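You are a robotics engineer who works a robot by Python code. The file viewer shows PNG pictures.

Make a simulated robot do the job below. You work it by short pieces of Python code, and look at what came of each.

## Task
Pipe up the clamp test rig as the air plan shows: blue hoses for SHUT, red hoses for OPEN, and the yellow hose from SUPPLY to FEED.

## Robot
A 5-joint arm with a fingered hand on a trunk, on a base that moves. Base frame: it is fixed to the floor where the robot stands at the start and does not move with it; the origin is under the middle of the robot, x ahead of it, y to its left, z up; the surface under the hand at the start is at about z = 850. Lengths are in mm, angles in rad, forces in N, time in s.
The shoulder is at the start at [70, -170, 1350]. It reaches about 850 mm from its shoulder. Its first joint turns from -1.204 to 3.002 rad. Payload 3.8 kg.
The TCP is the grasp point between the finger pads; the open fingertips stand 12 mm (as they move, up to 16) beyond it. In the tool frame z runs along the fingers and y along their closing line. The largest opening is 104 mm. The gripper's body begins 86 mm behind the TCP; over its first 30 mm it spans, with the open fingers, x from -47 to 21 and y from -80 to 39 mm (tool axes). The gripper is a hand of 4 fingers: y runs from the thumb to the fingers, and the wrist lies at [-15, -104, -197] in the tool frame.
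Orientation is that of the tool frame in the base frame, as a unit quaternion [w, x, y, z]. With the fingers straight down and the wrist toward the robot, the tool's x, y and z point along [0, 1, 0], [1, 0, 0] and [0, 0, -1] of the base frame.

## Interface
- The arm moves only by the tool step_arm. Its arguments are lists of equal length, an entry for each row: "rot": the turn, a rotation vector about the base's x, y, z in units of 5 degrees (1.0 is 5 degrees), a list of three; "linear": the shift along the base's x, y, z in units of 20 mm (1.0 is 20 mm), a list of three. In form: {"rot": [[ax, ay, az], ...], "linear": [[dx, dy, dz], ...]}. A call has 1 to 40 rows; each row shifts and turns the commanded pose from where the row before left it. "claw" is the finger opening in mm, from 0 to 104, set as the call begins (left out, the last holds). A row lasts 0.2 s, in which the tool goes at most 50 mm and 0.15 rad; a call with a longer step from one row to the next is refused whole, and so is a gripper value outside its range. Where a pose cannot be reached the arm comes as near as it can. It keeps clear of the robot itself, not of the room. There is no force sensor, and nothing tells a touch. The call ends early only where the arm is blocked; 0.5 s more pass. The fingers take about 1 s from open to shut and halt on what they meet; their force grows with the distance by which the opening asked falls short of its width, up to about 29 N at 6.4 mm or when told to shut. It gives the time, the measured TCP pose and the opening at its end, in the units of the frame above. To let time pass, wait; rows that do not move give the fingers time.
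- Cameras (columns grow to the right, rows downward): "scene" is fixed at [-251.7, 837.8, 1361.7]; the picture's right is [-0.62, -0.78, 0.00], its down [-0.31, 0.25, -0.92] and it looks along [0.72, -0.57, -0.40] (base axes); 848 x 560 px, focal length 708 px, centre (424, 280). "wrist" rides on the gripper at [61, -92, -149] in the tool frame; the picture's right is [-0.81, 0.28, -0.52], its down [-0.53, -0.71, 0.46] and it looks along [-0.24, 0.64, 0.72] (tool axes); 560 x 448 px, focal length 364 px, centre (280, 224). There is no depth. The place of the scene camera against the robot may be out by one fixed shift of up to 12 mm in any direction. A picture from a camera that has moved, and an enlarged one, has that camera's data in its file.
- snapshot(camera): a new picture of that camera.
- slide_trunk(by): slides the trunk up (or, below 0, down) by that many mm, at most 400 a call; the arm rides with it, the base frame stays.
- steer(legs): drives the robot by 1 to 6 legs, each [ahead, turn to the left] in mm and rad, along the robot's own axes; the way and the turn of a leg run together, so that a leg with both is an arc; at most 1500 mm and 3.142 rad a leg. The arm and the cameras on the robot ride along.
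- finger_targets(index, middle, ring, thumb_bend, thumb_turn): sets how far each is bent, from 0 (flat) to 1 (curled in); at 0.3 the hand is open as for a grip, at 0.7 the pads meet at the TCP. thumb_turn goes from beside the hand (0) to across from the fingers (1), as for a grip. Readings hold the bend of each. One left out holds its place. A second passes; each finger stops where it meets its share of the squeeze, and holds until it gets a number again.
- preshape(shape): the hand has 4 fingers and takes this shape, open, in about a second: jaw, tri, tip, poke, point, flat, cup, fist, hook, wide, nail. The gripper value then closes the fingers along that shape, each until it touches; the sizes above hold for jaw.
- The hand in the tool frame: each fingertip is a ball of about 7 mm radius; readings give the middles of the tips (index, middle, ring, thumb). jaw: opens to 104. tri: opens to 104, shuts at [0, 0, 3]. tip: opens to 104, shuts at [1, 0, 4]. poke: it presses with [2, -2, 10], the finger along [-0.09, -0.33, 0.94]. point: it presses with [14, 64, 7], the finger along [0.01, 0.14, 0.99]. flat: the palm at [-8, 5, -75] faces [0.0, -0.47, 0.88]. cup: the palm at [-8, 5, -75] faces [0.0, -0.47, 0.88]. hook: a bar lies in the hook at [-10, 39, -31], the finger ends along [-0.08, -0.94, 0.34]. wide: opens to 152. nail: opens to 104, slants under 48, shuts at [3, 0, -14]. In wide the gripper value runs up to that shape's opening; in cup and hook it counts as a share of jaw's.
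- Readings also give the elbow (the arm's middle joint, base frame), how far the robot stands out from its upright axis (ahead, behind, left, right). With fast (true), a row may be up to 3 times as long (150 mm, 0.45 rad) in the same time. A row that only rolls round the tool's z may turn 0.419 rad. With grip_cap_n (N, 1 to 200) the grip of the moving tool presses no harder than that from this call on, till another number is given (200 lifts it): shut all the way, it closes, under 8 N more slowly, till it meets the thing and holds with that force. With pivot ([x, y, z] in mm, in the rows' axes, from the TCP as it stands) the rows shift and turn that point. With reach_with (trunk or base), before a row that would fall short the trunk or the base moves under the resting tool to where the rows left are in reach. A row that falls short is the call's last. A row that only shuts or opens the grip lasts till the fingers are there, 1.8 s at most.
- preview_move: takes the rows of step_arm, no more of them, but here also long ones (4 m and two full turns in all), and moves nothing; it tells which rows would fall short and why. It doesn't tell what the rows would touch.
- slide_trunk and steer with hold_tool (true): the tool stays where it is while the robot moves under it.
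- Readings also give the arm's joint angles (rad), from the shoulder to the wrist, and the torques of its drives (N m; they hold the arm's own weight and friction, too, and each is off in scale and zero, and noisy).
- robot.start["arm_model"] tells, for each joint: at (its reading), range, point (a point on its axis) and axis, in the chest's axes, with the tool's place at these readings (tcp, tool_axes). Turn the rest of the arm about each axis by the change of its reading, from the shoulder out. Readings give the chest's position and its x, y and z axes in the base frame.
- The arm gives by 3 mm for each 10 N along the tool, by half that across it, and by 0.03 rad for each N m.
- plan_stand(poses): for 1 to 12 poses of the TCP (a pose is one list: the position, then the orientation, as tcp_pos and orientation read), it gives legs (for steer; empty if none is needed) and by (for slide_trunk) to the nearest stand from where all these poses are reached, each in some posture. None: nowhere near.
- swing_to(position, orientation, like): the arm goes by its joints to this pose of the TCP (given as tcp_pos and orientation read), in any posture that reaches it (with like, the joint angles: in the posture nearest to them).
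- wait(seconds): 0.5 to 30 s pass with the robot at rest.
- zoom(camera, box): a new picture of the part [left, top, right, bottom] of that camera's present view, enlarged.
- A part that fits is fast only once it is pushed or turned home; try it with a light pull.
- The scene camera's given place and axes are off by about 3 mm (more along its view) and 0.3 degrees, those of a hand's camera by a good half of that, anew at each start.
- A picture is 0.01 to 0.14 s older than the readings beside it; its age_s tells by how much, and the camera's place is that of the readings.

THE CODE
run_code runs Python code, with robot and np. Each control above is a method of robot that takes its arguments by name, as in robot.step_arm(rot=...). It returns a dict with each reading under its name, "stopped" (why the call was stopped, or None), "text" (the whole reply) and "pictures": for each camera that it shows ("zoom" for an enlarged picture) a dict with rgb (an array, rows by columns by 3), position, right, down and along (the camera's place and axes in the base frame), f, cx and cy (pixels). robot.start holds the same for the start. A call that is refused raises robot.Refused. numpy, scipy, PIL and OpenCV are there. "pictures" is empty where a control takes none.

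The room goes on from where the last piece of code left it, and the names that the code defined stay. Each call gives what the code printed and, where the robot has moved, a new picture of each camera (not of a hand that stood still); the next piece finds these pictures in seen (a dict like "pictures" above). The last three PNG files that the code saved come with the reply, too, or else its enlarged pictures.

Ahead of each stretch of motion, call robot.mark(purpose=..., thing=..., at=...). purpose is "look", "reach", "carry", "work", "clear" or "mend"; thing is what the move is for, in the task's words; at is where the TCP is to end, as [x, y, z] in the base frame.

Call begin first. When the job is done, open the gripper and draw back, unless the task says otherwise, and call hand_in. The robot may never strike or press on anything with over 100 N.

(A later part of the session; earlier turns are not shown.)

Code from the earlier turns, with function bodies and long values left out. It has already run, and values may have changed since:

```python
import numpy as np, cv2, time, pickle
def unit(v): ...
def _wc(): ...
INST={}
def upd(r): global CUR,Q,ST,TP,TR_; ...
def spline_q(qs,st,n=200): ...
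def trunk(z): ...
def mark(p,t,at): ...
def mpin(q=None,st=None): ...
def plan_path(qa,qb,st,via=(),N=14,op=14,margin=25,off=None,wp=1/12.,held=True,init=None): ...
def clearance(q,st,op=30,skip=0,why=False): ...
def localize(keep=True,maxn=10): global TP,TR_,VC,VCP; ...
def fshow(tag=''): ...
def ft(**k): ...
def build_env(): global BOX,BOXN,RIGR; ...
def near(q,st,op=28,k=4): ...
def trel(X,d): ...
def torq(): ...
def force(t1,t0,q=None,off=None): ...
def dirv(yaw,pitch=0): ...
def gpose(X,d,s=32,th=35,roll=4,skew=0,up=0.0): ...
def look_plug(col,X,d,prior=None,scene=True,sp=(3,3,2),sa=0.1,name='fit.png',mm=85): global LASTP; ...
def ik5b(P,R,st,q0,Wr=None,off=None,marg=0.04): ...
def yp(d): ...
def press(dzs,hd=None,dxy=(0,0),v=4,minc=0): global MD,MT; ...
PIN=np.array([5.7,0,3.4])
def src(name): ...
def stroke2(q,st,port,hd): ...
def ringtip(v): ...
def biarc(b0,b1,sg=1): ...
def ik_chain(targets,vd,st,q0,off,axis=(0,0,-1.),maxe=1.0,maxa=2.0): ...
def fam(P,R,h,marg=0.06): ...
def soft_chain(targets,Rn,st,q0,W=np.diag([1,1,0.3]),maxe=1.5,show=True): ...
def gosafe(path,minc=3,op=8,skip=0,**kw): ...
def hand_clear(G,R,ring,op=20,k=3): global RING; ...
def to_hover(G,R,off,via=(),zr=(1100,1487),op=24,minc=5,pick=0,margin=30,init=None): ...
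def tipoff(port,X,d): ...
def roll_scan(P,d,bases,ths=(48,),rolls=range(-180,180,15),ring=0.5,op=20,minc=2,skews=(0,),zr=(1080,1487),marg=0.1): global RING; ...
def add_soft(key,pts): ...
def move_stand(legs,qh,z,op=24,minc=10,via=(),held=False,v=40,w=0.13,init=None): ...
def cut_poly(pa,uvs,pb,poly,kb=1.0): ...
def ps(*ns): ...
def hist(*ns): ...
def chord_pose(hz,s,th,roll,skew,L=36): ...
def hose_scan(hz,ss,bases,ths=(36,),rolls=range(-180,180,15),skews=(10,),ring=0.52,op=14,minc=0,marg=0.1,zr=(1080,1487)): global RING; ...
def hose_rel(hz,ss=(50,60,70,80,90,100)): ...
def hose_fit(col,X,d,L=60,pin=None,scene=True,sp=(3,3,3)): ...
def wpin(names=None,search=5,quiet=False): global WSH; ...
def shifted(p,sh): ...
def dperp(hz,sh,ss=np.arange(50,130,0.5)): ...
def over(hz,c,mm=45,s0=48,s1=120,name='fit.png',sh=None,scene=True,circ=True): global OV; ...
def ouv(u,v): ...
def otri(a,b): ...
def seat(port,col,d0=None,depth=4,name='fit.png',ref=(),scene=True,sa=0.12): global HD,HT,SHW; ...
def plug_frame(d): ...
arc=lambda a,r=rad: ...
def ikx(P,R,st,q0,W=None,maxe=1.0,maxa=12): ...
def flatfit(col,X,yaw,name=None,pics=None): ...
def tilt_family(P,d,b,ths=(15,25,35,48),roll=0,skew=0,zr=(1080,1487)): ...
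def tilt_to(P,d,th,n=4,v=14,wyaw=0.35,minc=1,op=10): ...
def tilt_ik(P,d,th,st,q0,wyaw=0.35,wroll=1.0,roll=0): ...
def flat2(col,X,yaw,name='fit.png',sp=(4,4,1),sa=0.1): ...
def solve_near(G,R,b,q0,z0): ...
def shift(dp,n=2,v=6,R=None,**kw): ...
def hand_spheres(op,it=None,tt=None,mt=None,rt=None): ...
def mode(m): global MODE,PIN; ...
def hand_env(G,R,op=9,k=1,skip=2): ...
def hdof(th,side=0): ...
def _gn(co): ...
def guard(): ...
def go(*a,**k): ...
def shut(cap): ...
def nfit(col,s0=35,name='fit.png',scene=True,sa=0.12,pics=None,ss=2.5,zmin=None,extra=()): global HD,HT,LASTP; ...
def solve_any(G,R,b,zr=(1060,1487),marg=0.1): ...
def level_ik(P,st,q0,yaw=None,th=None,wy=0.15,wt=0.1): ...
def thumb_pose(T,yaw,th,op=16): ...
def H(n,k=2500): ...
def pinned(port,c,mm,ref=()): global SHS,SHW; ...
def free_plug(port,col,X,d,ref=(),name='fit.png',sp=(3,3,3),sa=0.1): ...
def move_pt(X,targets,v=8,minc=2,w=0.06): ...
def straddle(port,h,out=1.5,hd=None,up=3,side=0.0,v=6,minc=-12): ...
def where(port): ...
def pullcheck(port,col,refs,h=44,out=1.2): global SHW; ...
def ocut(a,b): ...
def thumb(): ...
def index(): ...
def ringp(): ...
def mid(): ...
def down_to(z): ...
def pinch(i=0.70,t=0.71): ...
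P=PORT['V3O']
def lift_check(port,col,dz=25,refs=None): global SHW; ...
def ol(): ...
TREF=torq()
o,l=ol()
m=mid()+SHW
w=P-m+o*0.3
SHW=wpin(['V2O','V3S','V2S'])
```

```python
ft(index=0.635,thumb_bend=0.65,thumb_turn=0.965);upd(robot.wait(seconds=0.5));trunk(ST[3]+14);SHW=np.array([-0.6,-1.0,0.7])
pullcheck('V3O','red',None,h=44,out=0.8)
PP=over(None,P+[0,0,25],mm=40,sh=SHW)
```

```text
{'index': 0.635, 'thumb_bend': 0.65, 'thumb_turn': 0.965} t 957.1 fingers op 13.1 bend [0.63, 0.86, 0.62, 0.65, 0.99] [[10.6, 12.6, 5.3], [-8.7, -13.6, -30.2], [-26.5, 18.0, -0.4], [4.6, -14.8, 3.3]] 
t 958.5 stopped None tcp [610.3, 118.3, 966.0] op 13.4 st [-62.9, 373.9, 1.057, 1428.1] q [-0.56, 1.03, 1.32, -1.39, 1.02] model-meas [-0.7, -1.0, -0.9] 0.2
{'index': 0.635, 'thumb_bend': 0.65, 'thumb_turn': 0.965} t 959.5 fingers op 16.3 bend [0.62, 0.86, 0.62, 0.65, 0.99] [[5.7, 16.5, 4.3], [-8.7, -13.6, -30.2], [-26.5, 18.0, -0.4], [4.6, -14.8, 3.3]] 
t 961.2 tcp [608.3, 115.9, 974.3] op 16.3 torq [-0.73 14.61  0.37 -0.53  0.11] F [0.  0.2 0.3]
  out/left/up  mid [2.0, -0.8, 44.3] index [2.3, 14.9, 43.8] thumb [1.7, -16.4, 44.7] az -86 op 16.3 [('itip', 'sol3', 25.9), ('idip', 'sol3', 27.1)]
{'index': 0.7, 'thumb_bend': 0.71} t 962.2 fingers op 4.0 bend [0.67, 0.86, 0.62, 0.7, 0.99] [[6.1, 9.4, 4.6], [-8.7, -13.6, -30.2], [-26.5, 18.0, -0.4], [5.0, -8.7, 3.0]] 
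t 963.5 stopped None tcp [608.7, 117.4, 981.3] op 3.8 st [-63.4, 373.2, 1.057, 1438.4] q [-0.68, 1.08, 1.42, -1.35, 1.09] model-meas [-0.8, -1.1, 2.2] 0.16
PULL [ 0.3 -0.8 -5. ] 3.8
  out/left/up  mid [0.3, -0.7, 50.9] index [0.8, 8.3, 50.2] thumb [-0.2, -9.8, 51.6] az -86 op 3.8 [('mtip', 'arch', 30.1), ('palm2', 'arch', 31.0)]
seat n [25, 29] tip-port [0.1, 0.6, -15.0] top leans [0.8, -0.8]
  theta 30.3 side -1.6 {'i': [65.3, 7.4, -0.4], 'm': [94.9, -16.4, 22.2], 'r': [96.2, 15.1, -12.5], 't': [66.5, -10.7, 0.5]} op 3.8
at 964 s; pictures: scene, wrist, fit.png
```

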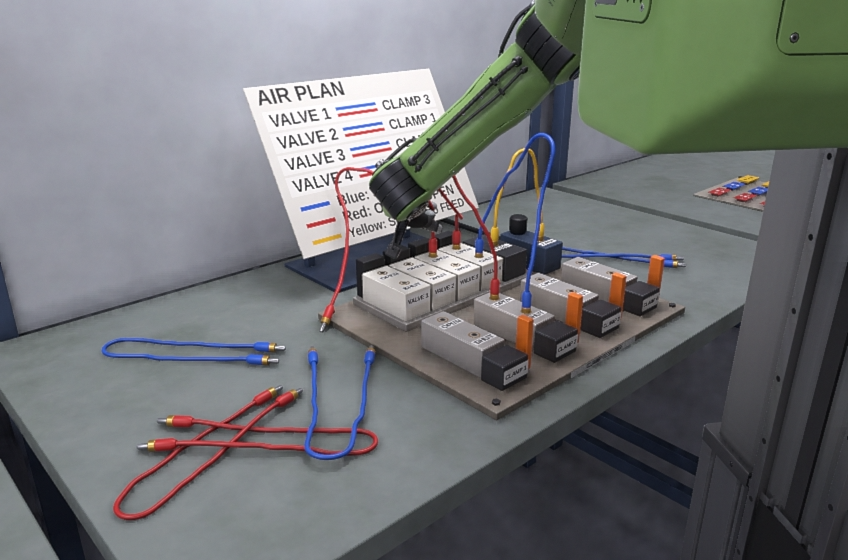

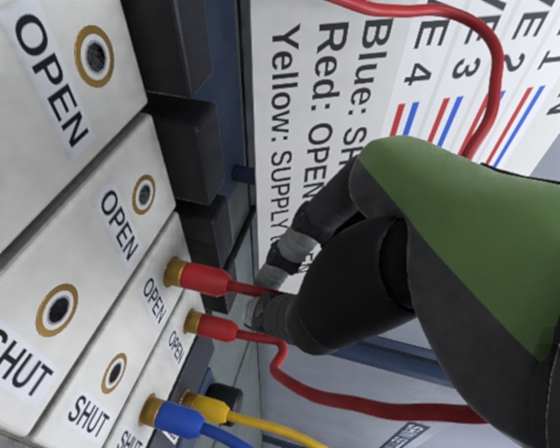

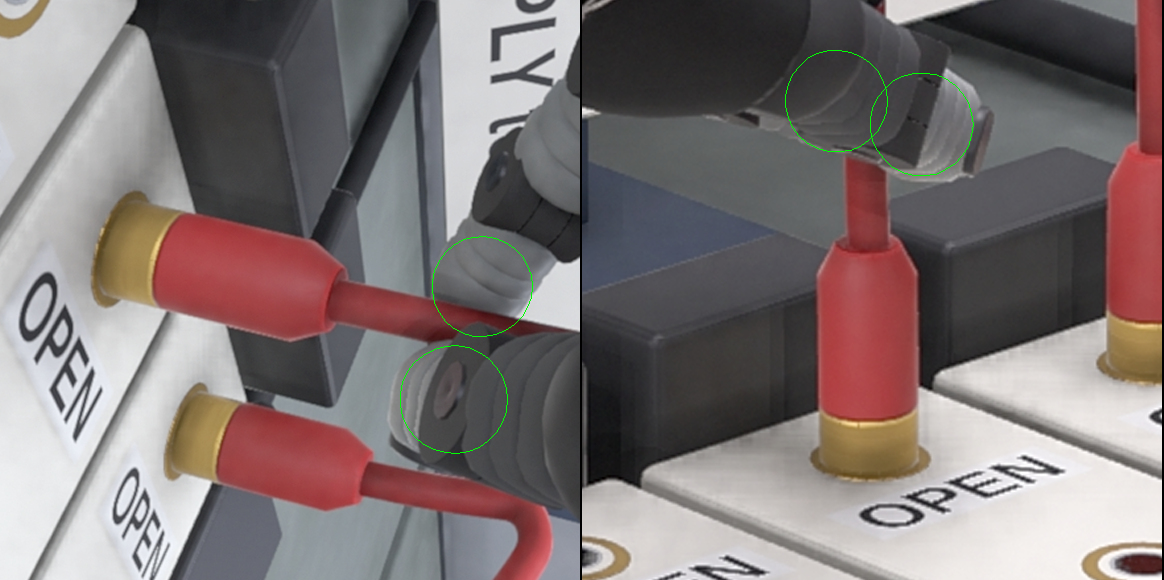

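```python
t0=torq();trunk(ST[3]+7);print('more',force(torq(),t0)[0],'total',force(torq(),TREF)[0],CUR['opening']);fshow()
X,d=seat('V3O','red',d0=np.zeros(3),depth=15,sa=0.05,name=None);where('V3O')
PP=over(None,P+[0,0,30],mm=45,sh=SHW)
```

```text
t 964.3 stopped None tcp [608.0, 116.4, 989.9] op 3.8 st [-63.3, 373.5, 1.057, 1444.6] q [-0.69, 1.09, 1.42, -1.35, 1.09] model-meas [-0.0, -1.2, 0.5] 0.14
more [-0.9  0.7  0.5] total [ 0.9 -0.2 -3.7] 3.8
 t 964.3 fingers op 3.8 bend [0.67, 0.86, 0.62, 0.7, 0.99] [[6.1, 9.4, 4.6], [-8.7, -13.6, -30.2], [-26.5, 18.0, -0.4], [5.0, -8.7, 3.0]] 
seat n [22, 30] tip-port [-0.2, 1.3, -15.4] top leans [2.6, -3.1]
  theta 27.6 side -3.4 {'i': [74.5, 4.6, 1.2], 'm': [102.3, -20.1, 25.1], 'r': [106.1, 11.3, -9.5], 't': [75.1, -13.6, 2.1]} op 3.8
  out/left/up  mid [1.3, -1.5, 59.5] index [1.8, 7.6, 58.8] thumb [0.8, -10.6, 60.2] az -86 op 3.8 [('mtip', 'arch', 25.8), ('palm2', 'arch', 26.5)]
at 964 s; pictures: scene, wrist, fit.png
```

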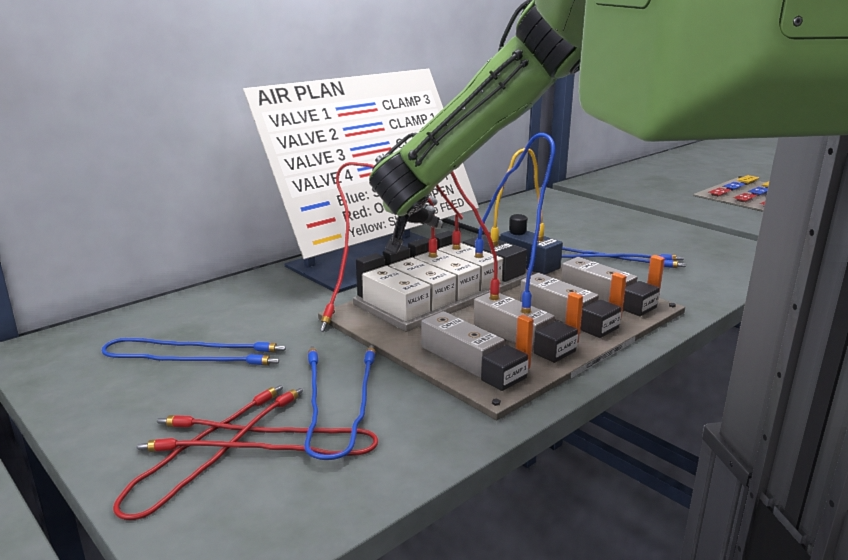

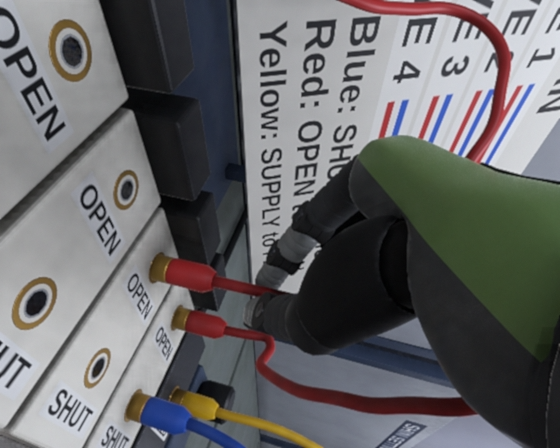

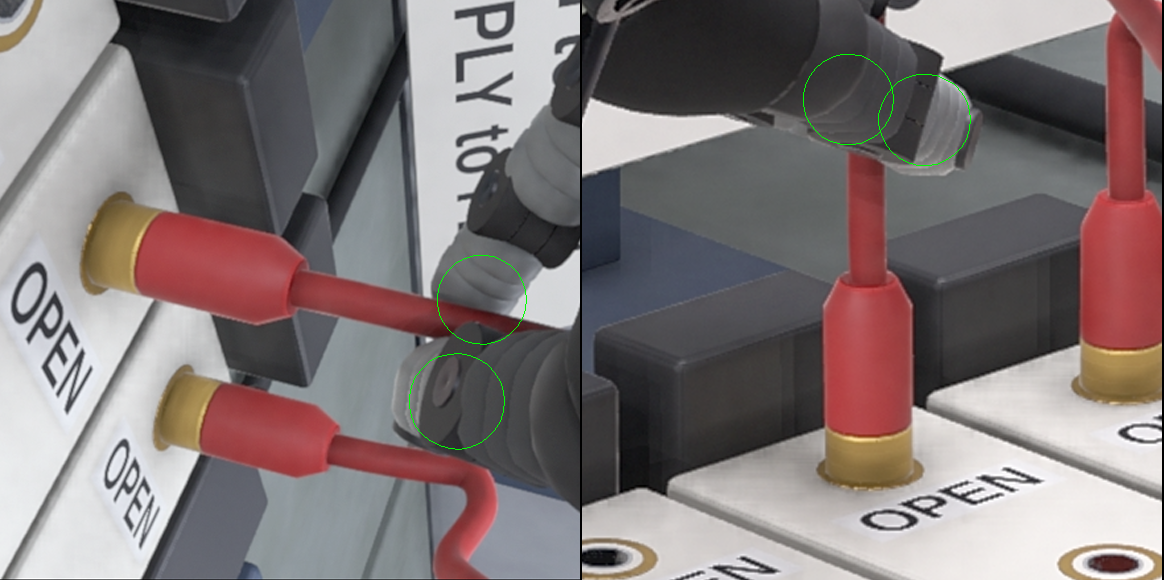

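```python
pinch(0.725,0.735);t0=torq();trunk(ST[3]+8);print('more',force(torq(),t0)[0],'total',force(torq(),TREF)[0],CUR['opening']);fshow()
X,d=seat('V3O','red',d0=np.zeros(3),depth=15,sa=0.05,name=None);where('V3O')
```

```text
{'index': 0.725, 'thumb_bend': 0.735, 'thumb_turn': 0.965} t 965.2 fingers op 2.4 bend [0.68, 0.86, 0.62, 0.7, 0.99] [[5.9, 8.9, 4.1], [-8.7, -13.6, -30.2], [-26.5, 18.0, -0.4], [5.3, -7.7, 2.7]] 
   pinch op 2.4 apart 16.7
t 966.6 stopped None tcp [608.4, 115.9, 995.9] op 2.3 st [-61.6, 373.9, 1.057, 1453.3] q [-0.69, 1.08, 1.41, -1.35, 1.09] model-meas [1.3, -0.3, 2.1] 0.26
more [-0.6 -0.1 -3.8] total [ 0.1 -0.2 -6.7] 2.3
 t 966.6 fingers op 2.3 bend [0.68, 0.86, 0.62, 0.7, 0.98] [[5.9, 8.9, 4.1], [-8.7, -13.6, -30.2], [-26.5, 18.0, -0.4], [6.8, -8.3, 2.6]] 
seat n [24, 26] tip-port [-0.5, 1.7, -16.1] top leans [5.4, -5.6]
  theta 25.1 side -5.7 {'i': [81.6, 0.6, 4.7], 'm': [107.0, -24.6, 29.6], 'r': [113.6, 6.5, -4.9], 't': [79.7, -16.5, 6.5]} op 2.3
  out/left/up  mid [1.0, -1.2, 65.0] index [1.9, 7.4, 65.1] thumb [0.1, -9.8, 64.9] az -86 op 2.3 [('palm2', 'arch', 22.4), ('mtip', 'arch', 23.5)]
at 967 s; pictures: scene, wrist, 2121_zoom.png, 2122_zoom.png
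```

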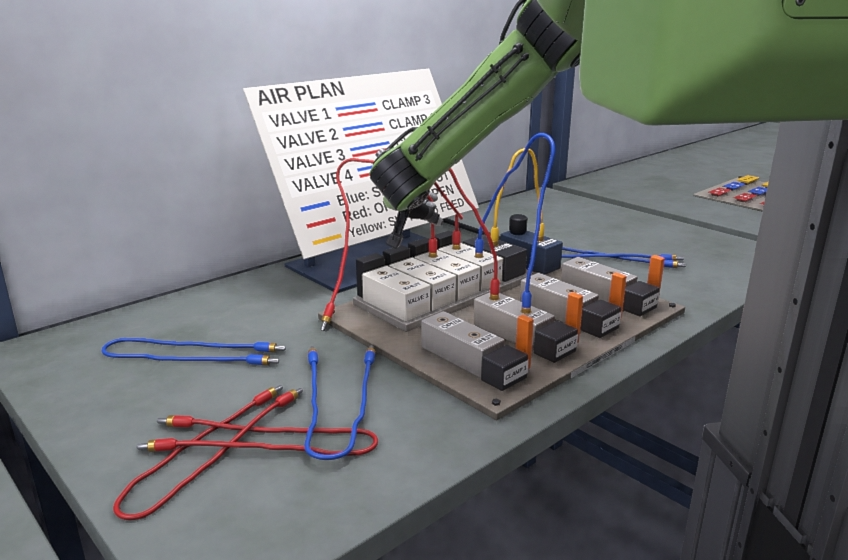

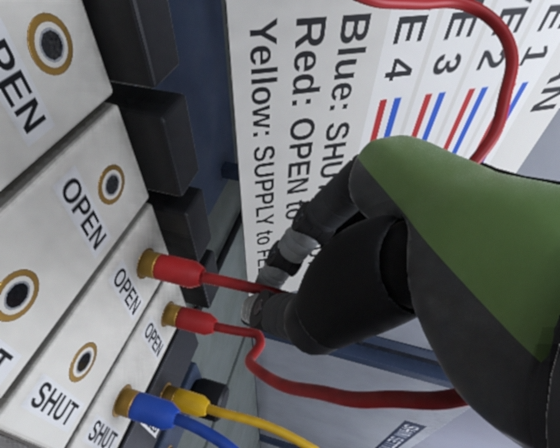

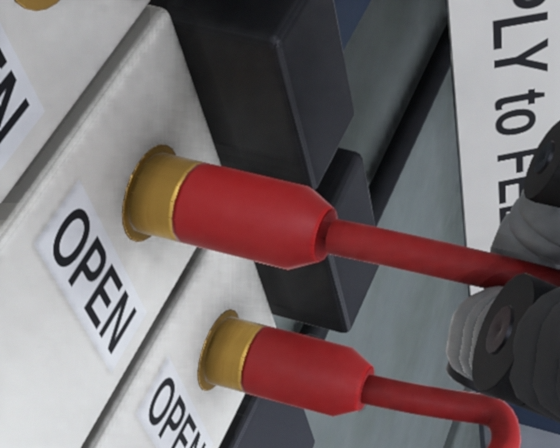

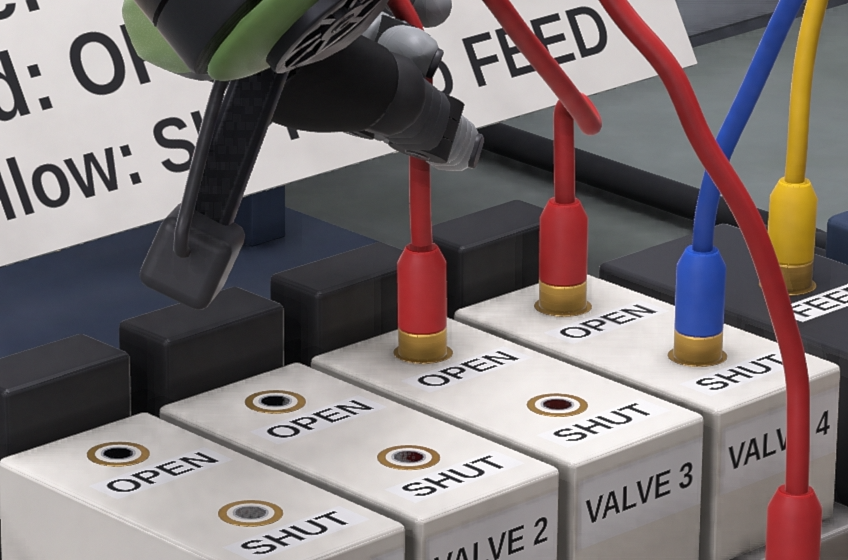

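```python
INST['V3O']='red';build_env();o,l=ol()
ft(index=0.62,thumb_bend=0.63,thumb_turn=0.965,ring=0.5);RING=ringtip(0.5)
m=mpin();mark('clear','plugged red hose',[530,290,1030])
qs=[Q]
for a in (m-o*22-l*2,m-o*55-l*16+[0,0,4],np.array([560,230,1008.]),np.array([520,290,1030.])): qs.append(ik5b(a,TR_,ST,qs[-1],None,PIN,0.08)[0])
gosafe(spline_q(qs,ST),minc=5,op=20,v=22,w=0.1,acc=6);upd(robot.wait(seconds=1.0))
PP=over(None,np.array([600,300,950.]),mm=130,circ=False)
```

```text
{'index': 0.62, 'thumb_bend': 0.63, 'thumb_turn': 0.965, 'ring': 0.5} t 967.4 fingers op 19.7 bend [0.62, 0.86, 0.51, 0.63, 0.99] [[6.0, 16.6, 3.8], [-8.7, -13.6, -30.2], [-27.1, 31.9, 0.7], [5.2, -16.9, 2.6]] 
path: min clear (22.5, 'ttip', 'arch') at 0.0 self 205 z 999.0 1037.0 len 199.0
t 970.3 stopped None tcp [521.7, 289.3, 1036.3] op 19.7 st [-63.3, 373.9, 1.057, 1451.9] q [-0.42, 0.94, 1.89, -1.88, 0.87] model-meas [0.1, -0.1, -1.3] 0.11
   joints allow a turn about the tool's z of : [0.0, 0.0]
   rows 13 end err [0.5, -0.1, 2.0] [-0.03, -0.05, 0.1]
at 971 s; pictures: scene, wrist, fit.png
```

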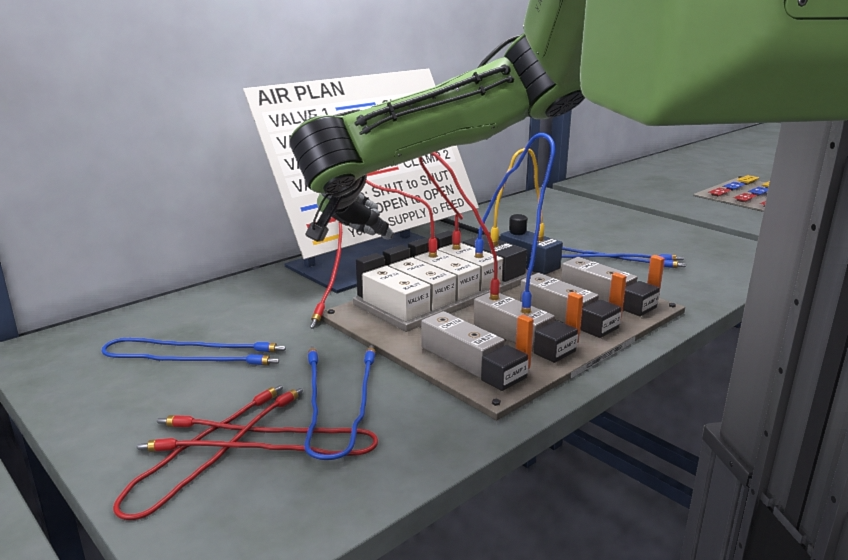

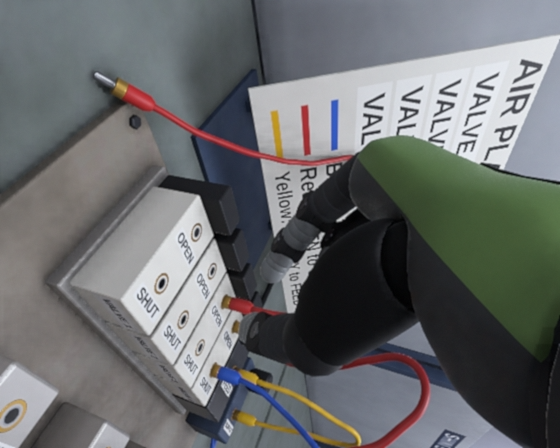

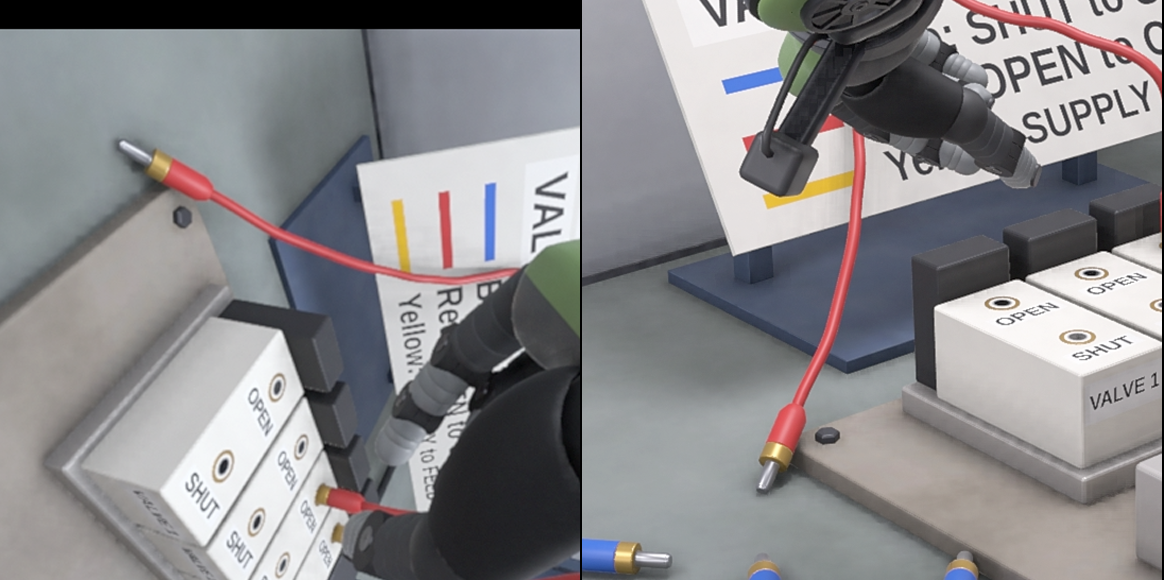

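```python
X=otri((121,146),(762,489));X2=otri((212,194),(795,410));d=unit(X-X2)
L=ocut([(212,194),(240,215),(275,236),(320,254),(370,268),(420,276)],[(795,410),(815,360),(835,295),(850,235),(859,170),(860,130)])
X,d=look_plug('red',X,d,lambda X,d:[(X[2]-854)/0.5],name=None,sp=(1.5,1.5,1),sa=0.05)
print(np.round(L,1))
for p,q in zip(L[:-1],L[1:]): print(yp(unit(p-q)),np.linalg.norm(p-q).round())
```

```text
tri [625.6 348.1 855. ] gap 0.0
   tri [651.8 313.6 875.5] gap 0.1
(np.float64(179.90158903620346), np.float64(124.6773308503492)) [652.7 313.2 874.8]
(np.float64(201.0629836674986), np.float64(140.54837682382052)) [640.9 309.8 899.3]
(np.float64(227.51472695661747), np.float64(156.41942279729187)) [633.8 304.8 923.2]
(np.float64(261.5241111854846), np.float64(170.02317648883871)) [649.9 286.9 936.4]
(np.float64(299.3123158842259), np.float64(180.60387380448628)) [687.9 255.9 944.6]
(np.float64(337.10052058296714), np.float64(186.6499865562849)) [746.6 213.9 952.8]
fit n [32, 46] err 0.18 tip [626.5, 348.4, 853.0] yaw 121.1 pitch -36.1
  theta -10.6 side -19.2 {'i': [105.9, -149.1, 91.0], 'm': [103.7, -180.4, 127.1], 'r': [140.9, -144.3, 99.6], 't': [95.4, -181.0, 92.3]} op 19.7
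[[652.7 313.2 874.8]
 [640.9 309.8 899.3]
 [633.8 304.8 923.2]
 [649.9 286.9 936.4]
 [687.9 255.9 944.6]
 [746.6 213.9 952.8]]
(16, -64) 27.0
(35, -70) 25.0
(132, -29) 27.0
(141, -10) 50.0
(144, -6) 73.0
at 971 s; pictures: 2130_zoom.png, 2131_zoom.png
```

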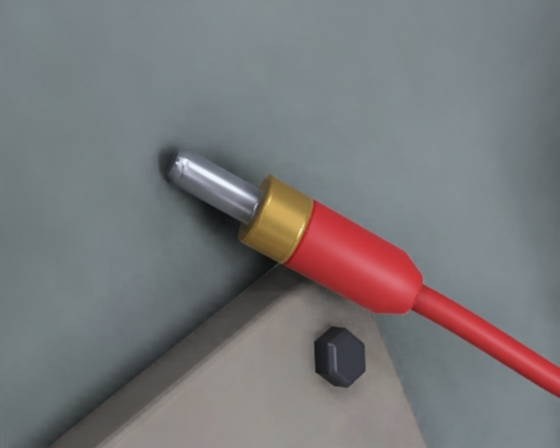

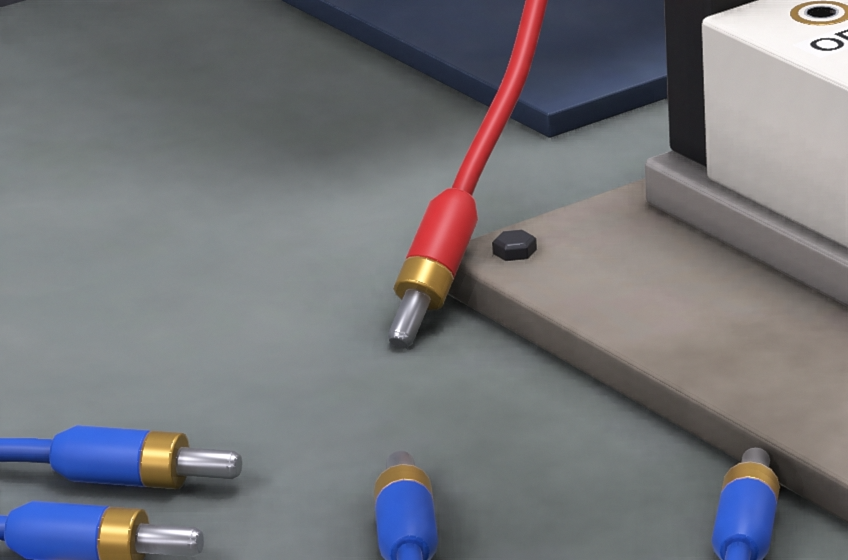

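```python
XT=np.array([626,348,854.]);dT=dirv(123,-31);RING=ringtip(0.5)
add_soft('t',[[609,116,958],[612,125,1000],[640,170,1040],[680,230,1060],[700,260,1010],[690,272,950]])
for th in (30,36):
  for ro in (-15,0,15):
    for sk in (0,8):
        G,R=gpose(XT,dT,57,th,ro,sk);print(th,ro,sk,[(q.round(2).tolist(),round(z),[(n[0],n[1],round(n[2])) for n in near(q,np.r_[ST[:3],z],16,3)]) for q,z in solve_any(G,R,ST)])
```

```text
30 -15 0 []
30 -15 8 []
30 0 0 [([-0.95, 1.45, 1.25, 0.02, 1.83], 1352, [('rpip', 'sign', 1), ('fa', 'arch', 6), ('palm1', 'arch', 6)])]
30 0 8 [([-0.86, 1.34, 1.29, -0.12, 1.79], 1365, [('rmcp', 'arch', -1), ('rpip', 'sign', 4), ('rprox', 'arch', 5)])]
30 15 0 [([-0.58, 1.07, 1.02, 0.22, 1.26], 1401, [('fa', 'arch', -22), ('rmcp', 'arch', 5), ('rpip', 'sign', 7)])]
30 15 8 [([-0.36, 0.89, 0.79, 0.29, 1.11], 1450, [('fa', 'arch', -8), ('rprox', 'arch', 3), ('rmcp', 'arch', 3)])]
36 -15 0 []
36 -15 8 []
36 0 0 [([-0.92, 1.42, 1.17, 0.18, 1.86], 1346, [('fa', 'arch', -11), ('palm1', 'arch', -2), ('rmcp', 'arch', 0)])]
36 0 8 [([-0.82, 1.31, 1.21, 0.04, 1.81], 1364, [('fa', 'arch', -10), ('rmcp', 'arch', -10), ('rprox', 'arch', 2)])]
36 15 0 [([-0.62, 1.13, 0.99, 0.36, 1.39], 1380, [('fa', 'arch', -37), ('rmcp', 'arch', -4), ('wrist', 'arch', 2)])]
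36 15 8 [([-0.45, 0.97, 0.84, 0.37, 1.28], 1420, [('fa', 'arch', -28), ('rmcp', 'arch', -5), ('rprox', 'arch', -3)])]
at 971 s; pictures: none, as the robot has not moved
```

```python
RING=ringtip(0.55);G,R=gpose(XT,dT,57,31,2,4);(qg,zg),=solve_any(G,R,ST);print(qg.round(2),zg,near(qg,np.r_[ST[:3],zg],16,5))
mark('reach','red hose, free end',G)
ft(index=0.635,thumb_bend=0.65,thumb_turn=0.965,ring=0.56)
qh=ikx(G+[-12,18,0],R,np.r_[ST[:3],zg],qg,maxa=10)
path=plan_path(Q,qh,ST,via=[(570,360,1020)],op=16,held=False,margin=30)
print([round(clearance(qh,np.r_[ST[:3],z],16)[0]) for z in np.linspace(ST[3],zg+25,6)])
gosafe(path,minc=3,op=16,v=30,w=0.13)
trunk(zg+28)
XT,dT=look_plug('red',XT,dT,lambda X,d:[(X[2]-854)/0.5],name=None,sp=(2,2,1),sa=0.08)
PP=over(lambda s:(XT-dT*s,),XT-dT*55,mm=55,s0=0,s1=110)
```

```text
[-0.85  1.34  1.24 -0.01  1.74] 1362.9968108240223 [('fa', 'arch', -1.9), ('rmcp', 'arch', 0.6), ('rpip', 'sign', 3.1), ('rprox', 'arch', 8.1), ('palm1', 'arch', 9.4)]
{'index': 0.635, 'thumb_bend': 0.65, 'thumb_turn': 0.965, 'ring': 0.56} t 972.2 fingers op 16.8 bend [0.63, 0.86, 0.56, 0.64, 0.99] [[5.8, 15.8, 3.9], [-8.7, -13.6, -30.2], [-27.0, 26.2, 1.1], [4.9, -15.6, 3.2]] 
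[29, 26, 24, 26, 21, 21]
path: min clear (29.5, 'rtip', 'arch') at 1.0 self 206 z 976.0 1034.0 len 192.0
t 976.1 stopped None tcp [642.6, 319.8, 977.6] op 16.8 st [-63.2, 373.8, 1.057, 1455.9] q [-0.86, 1.35, 1.32, -0.08, 1.76] model-meas [-0.3, 0.1, 0.8] 0.09
   joints allow a turn about the tool's z of : [0.0, 0.0]
   rows 17 end err [-1.2, -0.7, 0.0] [0.39, 0.06, 0.26]
t 977.4 stopped None tcp [643.0, 321.2, 912.4] op 16.8 st [-63.8, 374.8, 1.057, 1390.3] q [-0.86, 1.36, 1.32, -0.08, 1.76] model-meas [-0.1, 0.8, 1.6] 0.12
fit n [58, 72] err 0.07 tip [627.9, 347.3, 852.5] yaw 122.3 pitch -31.8
  theta 32.1 side -2.9 {'i': [51.0, 16.2, 34.8], 'm': [79.9, -14.8, 55.9], 'r': [80.8, 25.0, 19.7], 't': [50.6, -15.3, 34.9]} op 16.8
at 977 s; pictures: scene, wrist, fit.png
```

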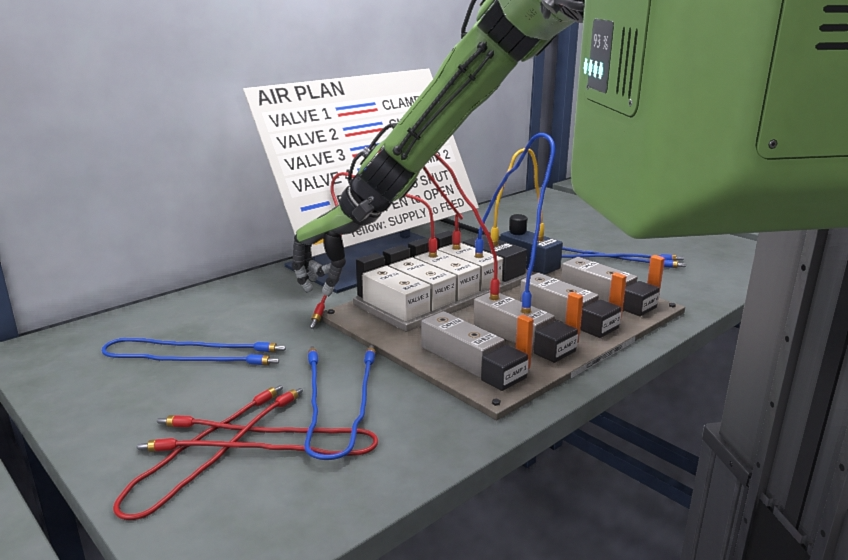

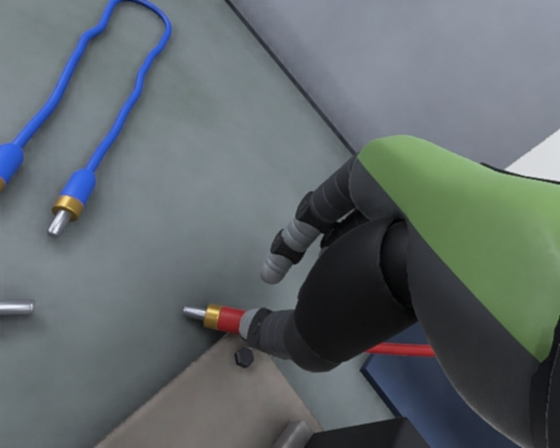

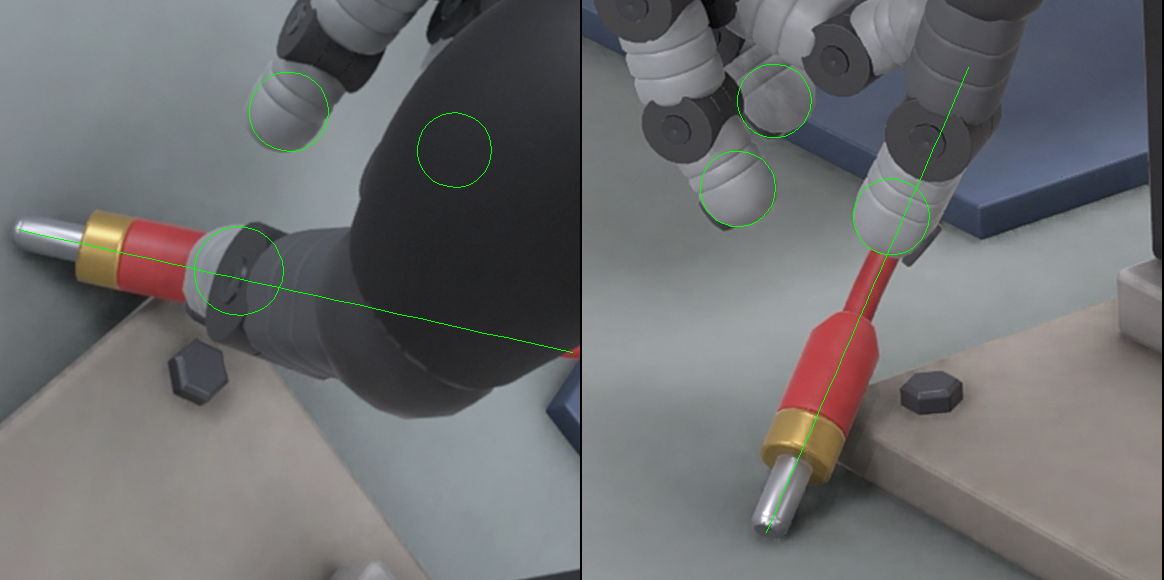

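```python
import time
for n in ['gosafe','go','move_pin','move_pt','shift','pinch','ft','trunk','drive','mark']:
    try:
        print(src(n)[1][:1200]); print('---')
    except Exception as e: print(n,e)
```

```text
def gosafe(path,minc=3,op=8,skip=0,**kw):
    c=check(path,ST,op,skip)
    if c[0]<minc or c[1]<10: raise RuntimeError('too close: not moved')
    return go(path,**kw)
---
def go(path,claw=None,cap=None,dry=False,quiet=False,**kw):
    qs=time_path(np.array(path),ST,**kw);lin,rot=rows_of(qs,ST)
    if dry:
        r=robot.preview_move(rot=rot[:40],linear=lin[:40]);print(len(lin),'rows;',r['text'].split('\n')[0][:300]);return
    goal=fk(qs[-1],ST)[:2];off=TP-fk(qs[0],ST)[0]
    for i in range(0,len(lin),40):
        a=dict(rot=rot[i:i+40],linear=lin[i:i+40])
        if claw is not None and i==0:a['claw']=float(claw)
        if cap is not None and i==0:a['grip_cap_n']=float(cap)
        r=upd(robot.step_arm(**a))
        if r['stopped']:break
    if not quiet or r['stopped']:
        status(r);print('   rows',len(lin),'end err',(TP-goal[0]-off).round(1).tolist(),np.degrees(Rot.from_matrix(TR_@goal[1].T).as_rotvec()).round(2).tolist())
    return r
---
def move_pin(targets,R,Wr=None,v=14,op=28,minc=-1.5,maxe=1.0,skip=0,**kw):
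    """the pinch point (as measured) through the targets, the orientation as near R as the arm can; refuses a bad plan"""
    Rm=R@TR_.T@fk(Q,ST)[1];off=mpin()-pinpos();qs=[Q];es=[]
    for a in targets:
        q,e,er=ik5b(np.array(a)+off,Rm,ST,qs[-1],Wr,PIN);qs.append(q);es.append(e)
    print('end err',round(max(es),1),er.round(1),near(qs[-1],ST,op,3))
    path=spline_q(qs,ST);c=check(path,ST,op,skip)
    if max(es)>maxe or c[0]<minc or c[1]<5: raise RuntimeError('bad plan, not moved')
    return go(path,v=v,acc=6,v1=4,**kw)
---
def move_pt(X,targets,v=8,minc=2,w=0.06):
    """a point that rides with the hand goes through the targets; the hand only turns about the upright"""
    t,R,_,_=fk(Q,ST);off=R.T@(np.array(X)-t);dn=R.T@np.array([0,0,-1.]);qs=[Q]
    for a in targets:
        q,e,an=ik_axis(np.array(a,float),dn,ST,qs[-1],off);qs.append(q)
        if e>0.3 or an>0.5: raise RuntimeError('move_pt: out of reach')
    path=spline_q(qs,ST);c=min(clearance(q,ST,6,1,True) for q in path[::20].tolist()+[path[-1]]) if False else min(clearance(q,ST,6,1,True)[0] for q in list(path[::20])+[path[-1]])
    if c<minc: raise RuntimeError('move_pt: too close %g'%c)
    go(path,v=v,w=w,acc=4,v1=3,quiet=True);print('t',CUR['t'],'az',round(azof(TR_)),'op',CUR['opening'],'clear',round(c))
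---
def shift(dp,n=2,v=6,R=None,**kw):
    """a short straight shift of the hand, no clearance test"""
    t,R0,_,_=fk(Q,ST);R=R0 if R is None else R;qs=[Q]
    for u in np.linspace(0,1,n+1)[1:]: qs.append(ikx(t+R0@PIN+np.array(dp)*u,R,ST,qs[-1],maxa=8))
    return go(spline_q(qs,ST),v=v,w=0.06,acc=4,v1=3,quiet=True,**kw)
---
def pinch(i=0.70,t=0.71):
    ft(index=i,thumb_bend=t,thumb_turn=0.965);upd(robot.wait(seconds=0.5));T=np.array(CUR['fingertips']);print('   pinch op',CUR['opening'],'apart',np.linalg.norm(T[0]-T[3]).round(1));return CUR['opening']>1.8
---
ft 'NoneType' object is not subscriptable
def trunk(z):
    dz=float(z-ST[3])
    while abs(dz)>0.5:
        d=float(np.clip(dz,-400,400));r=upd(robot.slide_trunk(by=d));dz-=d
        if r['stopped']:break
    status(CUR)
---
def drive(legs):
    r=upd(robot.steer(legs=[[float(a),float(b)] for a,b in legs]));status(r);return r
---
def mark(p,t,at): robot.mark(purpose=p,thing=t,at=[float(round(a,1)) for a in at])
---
at 977 s; pictures: none, as the robot has not moved
```

```python
for n in ['look_plug','flatfit','inhand','free_plug','over','otri','wpin','gpose','plan_path']:
    try:
        print(src(n)[1][:1500]); print('---')
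    except Exception as e: print(n,e)
```

```text
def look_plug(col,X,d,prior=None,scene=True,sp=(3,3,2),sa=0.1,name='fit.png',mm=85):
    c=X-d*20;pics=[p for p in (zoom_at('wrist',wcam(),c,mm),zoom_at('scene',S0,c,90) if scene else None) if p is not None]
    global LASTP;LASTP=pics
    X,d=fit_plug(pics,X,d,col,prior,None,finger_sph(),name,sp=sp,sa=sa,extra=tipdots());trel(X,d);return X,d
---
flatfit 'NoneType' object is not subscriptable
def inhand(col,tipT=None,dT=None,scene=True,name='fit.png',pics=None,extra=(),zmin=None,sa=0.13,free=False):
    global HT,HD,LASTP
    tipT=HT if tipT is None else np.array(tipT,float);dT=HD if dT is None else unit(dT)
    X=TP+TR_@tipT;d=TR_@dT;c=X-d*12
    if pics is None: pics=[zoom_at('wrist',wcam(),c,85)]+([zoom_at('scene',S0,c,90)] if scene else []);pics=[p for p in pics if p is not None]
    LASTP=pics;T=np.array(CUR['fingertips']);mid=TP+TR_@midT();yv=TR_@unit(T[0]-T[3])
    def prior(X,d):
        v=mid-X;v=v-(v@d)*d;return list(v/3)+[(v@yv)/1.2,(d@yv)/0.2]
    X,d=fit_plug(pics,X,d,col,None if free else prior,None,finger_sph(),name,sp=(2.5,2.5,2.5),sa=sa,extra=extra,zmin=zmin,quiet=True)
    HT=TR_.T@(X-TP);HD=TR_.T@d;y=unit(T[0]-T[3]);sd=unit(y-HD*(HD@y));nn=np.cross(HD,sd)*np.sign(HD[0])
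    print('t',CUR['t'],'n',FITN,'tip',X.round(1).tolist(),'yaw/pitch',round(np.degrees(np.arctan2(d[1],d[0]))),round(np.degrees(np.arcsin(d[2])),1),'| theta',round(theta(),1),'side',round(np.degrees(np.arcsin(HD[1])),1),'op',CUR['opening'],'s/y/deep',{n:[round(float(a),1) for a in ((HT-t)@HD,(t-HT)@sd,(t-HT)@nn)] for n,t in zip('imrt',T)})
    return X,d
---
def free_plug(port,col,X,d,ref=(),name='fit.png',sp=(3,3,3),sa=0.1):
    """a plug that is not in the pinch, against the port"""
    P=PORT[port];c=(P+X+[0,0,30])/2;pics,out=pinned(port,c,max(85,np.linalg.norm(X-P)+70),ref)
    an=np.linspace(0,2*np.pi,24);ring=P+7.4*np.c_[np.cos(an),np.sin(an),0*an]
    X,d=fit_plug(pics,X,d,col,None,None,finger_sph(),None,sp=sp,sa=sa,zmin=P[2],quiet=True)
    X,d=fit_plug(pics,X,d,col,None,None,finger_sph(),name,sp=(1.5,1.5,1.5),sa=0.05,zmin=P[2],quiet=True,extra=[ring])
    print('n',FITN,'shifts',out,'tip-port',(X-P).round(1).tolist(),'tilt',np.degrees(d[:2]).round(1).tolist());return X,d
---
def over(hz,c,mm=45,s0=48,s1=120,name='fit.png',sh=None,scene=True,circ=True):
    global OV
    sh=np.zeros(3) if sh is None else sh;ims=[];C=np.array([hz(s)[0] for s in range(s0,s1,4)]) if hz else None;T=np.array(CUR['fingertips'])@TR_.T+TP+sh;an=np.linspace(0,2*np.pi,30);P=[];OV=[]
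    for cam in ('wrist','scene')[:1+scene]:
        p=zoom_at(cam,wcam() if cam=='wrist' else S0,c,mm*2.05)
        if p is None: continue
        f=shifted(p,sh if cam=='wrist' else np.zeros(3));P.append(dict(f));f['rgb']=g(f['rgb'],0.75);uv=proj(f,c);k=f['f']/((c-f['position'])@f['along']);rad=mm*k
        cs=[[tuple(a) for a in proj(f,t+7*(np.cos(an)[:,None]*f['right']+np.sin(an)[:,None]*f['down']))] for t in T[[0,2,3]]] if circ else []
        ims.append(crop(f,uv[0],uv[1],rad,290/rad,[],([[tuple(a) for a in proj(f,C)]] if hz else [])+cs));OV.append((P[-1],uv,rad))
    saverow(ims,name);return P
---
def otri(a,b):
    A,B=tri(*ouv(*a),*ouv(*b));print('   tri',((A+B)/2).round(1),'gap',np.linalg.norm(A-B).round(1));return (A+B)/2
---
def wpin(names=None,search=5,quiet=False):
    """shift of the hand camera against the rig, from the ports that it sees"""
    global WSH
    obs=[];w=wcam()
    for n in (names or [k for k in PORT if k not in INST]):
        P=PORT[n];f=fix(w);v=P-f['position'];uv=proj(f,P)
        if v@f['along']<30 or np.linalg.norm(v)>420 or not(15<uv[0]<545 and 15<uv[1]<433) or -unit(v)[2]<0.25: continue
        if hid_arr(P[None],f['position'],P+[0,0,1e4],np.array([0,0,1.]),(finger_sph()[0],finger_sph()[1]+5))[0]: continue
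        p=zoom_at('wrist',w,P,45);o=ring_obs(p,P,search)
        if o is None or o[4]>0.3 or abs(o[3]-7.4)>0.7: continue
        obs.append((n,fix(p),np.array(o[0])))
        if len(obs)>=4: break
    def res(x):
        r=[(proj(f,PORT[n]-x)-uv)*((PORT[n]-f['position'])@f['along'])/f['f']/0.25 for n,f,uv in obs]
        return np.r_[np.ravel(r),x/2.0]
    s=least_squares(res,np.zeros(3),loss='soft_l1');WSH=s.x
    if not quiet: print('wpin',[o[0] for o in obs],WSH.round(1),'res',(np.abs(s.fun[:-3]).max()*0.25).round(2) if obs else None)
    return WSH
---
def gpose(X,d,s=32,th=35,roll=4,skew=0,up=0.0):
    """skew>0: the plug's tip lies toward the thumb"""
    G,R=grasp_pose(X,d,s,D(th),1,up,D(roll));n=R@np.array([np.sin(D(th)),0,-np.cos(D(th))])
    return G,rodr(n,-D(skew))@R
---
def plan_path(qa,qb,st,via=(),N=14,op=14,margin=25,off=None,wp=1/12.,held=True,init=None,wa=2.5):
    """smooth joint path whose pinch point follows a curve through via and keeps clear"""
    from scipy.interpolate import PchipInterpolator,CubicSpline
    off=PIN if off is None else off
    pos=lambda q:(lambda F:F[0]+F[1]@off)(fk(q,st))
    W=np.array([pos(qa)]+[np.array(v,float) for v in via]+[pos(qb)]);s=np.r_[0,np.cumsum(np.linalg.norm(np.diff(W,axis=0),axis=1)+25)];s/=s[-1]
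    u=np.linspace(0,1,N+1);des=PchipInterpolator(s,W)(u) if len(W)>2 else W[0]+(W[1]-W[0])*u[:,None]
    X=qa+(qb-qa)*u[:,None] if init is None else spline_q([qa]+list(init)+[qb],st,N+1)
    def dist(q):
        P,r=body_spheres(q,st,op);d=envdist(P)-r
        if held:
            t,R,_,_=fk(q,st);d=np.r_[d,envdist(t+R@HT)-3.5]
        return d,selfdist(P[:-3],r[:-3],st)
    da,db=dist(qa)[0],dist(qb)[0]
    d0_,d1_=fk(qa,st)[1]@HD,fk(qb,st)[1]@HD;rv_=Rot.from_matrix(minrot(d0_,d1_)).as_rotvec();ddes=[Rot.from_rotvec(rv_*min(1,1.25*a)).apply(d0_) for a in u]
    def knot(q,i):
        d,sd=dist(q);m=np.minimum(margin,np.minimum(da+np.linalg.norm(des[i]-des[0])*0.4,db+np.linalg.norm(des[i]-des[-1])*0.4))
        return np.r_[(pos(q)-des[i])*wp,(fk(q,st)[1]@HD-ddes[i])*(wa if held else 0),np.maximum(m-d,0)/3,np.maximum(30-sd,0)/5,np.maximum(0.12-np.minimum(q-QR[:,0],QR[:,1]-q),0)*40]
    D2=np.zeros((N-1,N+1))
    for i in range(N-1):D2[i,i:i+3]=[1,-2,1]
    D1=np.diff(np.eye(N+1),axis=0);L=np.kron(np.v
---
at 977 s; pictures: none, as the robot has not moved
```

```python
import inspect
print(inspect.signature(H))
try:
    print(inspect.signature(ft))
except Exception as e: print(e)
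import glob,os
print(os.getcwd()); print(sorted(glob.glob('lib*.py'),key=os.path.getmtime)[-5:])
print(src('H')[1] if src('H') else None)
```

```text
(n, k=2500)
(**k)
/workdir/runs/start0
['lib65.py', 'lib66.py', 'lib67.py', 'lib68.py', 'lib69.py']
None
at 977 s; pictures: none, as the robot has not moved
```

```python
for n in ['trel','pullcheck','lift_check','straddle','seat','align','where','tilt_to','near','ins_from2','stands2']:
    try:
        print(src(n)[1][:900]); print('---')
    except Exception as e: print(n,e)
trel(XT,dT)
PP=over(lambda s:(XT-dT*s,),XT-dT*55,mm=55,s0=0,s1=110)
```

```text
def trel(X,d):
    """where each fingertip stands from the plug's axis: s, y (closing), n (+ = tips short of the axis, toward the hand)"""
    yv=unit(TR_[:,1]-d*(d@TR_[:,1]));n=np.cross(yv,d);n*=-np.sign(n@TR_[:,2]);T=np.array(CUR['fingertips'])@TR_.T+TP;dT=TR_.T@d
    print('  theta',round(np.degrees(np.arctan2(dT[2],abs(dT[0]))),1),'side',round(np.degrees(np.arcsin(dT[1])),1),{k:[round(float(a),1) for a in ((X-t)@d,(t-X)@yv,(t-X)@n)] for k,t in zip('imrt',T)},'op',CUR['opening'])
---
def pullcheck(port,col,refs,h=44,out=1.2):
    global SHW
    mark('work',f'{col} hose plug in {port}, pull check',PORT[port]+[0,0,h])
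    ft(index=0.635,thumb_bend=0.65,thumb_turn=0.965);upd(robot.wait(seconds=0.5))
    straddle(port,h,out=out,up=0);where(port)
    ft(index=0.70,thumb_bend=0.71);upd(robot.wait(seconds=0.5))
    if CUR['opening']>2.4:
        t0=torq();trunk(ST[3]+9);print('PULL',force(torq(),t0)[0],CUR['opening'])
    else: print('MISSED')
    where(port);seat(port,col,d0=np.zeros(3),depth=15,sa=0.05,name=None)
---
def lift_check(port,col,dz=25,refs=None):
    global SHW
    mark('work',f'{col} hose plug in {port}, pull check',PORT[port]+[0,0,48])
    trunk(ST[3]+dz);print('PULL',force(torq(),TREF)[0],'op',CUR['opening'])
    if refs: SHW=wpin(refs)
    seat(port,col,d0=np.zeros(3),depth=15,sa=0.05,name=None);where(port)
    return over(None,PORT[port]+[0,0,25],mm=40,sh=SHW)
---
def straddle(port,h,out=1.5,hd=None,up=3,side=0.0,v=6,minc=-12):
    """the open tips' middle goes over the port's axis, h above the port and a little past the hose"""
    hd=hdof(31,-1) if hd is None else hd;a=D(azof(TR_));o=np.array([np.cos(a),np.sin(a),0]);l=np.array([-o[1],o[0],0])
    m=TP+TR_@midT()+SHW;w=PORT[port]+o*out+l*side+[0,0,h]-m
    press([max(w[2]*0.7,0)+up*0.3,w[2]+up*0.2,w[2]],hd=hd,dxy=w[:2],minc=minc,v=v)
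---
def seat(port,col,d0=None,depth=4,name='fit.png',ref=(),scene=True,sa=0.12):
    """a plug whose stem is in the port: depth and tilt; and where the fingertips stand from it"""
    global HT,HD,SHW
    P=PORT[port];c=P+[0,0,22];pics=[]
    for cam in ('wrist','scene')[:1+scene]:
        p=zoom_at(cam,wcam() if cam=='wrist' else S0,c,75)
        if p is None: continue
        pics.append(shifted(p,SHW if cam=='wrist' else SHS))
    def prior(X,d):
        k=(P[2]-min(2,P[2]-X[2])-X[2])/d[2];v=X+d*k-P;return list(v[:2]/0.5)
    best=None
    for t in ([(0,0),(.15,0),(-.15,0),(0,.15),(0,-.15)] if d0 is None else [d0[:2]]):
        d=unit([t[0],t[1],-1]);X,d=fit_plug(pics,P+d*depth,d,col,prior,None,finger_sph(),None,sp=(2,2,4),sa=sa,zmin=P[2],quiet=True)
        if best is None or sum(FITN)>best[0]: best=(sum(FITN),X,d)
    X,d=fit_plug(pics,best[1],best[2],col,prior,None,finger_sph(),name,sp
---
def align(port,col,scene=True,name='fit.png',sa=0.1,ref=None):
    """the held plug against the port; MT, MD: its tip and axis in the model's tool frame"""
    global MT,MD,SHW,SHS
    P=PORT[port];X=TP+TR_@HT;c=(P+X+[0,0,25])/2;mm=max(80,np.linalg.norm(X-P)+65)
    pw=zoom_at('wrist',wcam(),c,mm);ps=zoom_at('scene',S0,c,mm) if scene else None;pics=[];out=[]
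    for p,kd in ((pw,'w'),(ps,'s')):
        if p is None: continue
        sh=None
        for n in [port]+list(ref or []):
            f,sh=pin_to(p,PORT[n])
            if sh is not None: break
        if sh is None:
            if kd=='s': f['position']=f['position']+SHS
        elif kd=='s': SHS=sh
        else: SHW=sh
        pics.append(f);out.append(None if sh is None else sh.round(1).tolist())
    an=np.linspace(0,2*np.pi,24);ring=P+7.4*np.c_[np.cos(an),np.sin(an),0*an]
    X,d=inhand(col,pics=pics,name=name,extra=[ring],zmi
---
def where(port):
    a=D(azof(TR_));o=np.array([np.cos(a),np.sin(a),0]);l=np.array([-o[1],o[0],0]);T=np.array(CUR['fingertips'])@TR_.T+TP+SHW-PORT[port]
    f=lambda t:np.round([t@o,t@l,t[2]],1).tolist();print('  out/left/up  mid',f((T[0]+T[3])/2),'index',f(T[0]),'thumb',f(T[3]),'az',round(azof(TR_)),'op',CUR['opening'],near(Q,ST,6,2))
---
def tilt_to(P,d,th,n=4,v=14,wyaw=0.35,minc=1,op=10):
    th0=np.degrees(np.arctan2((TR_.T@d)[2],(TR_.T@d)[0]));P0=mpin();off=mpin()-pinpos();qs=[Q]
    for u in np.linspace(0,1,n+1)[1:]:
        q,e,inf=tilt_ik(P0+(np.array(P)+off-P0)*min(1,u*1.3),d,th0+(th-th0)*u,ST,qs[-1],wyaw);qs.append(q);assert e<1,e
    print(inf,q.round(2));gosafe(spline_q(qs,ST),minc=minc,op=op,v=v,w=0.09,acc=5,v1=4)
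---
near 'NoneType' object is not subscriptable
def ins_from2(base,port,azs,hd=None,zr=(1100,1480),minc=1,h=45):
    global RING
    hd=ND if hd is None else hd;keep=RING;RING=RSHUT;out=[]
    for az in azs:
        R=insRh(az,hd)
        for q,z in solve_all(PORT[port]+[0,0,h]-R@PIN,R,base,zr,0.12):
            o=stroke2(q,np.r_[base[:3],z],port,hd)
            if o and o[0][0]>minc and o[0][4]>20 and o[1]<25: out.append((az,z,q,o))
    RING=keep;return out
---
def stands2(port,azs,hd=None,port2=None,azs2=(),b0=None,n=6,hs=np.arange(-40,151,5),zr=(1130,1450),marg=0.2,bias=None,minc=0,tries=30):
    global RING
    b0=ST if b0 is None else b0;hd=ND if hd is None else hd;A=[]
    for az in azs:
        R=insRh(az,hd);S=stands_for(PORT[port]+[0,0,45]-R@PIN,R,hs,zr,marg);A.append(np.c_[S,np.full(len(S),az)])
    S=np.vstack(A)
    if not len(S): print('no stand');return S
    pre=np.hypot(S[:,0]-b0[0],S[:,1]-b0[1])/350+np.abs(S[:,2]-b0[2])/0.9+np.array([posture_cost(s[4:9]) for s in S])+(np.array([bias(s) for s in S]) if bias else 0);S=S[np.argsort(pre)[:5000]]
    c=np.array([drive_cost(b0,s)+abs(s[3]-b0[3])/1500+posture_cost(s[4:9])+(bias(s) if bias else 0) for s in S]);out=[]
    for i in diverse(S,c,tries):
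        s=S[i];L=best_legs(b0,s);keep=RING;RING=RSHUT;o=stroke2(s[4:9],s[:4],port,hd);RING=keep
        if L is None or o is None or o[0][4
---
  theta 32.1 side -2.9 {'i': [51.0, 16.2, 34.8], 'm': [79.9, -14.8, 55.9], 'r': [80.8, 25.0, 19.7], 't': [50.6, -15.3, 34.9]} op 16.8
at 977 s; pictures: fit.png
```

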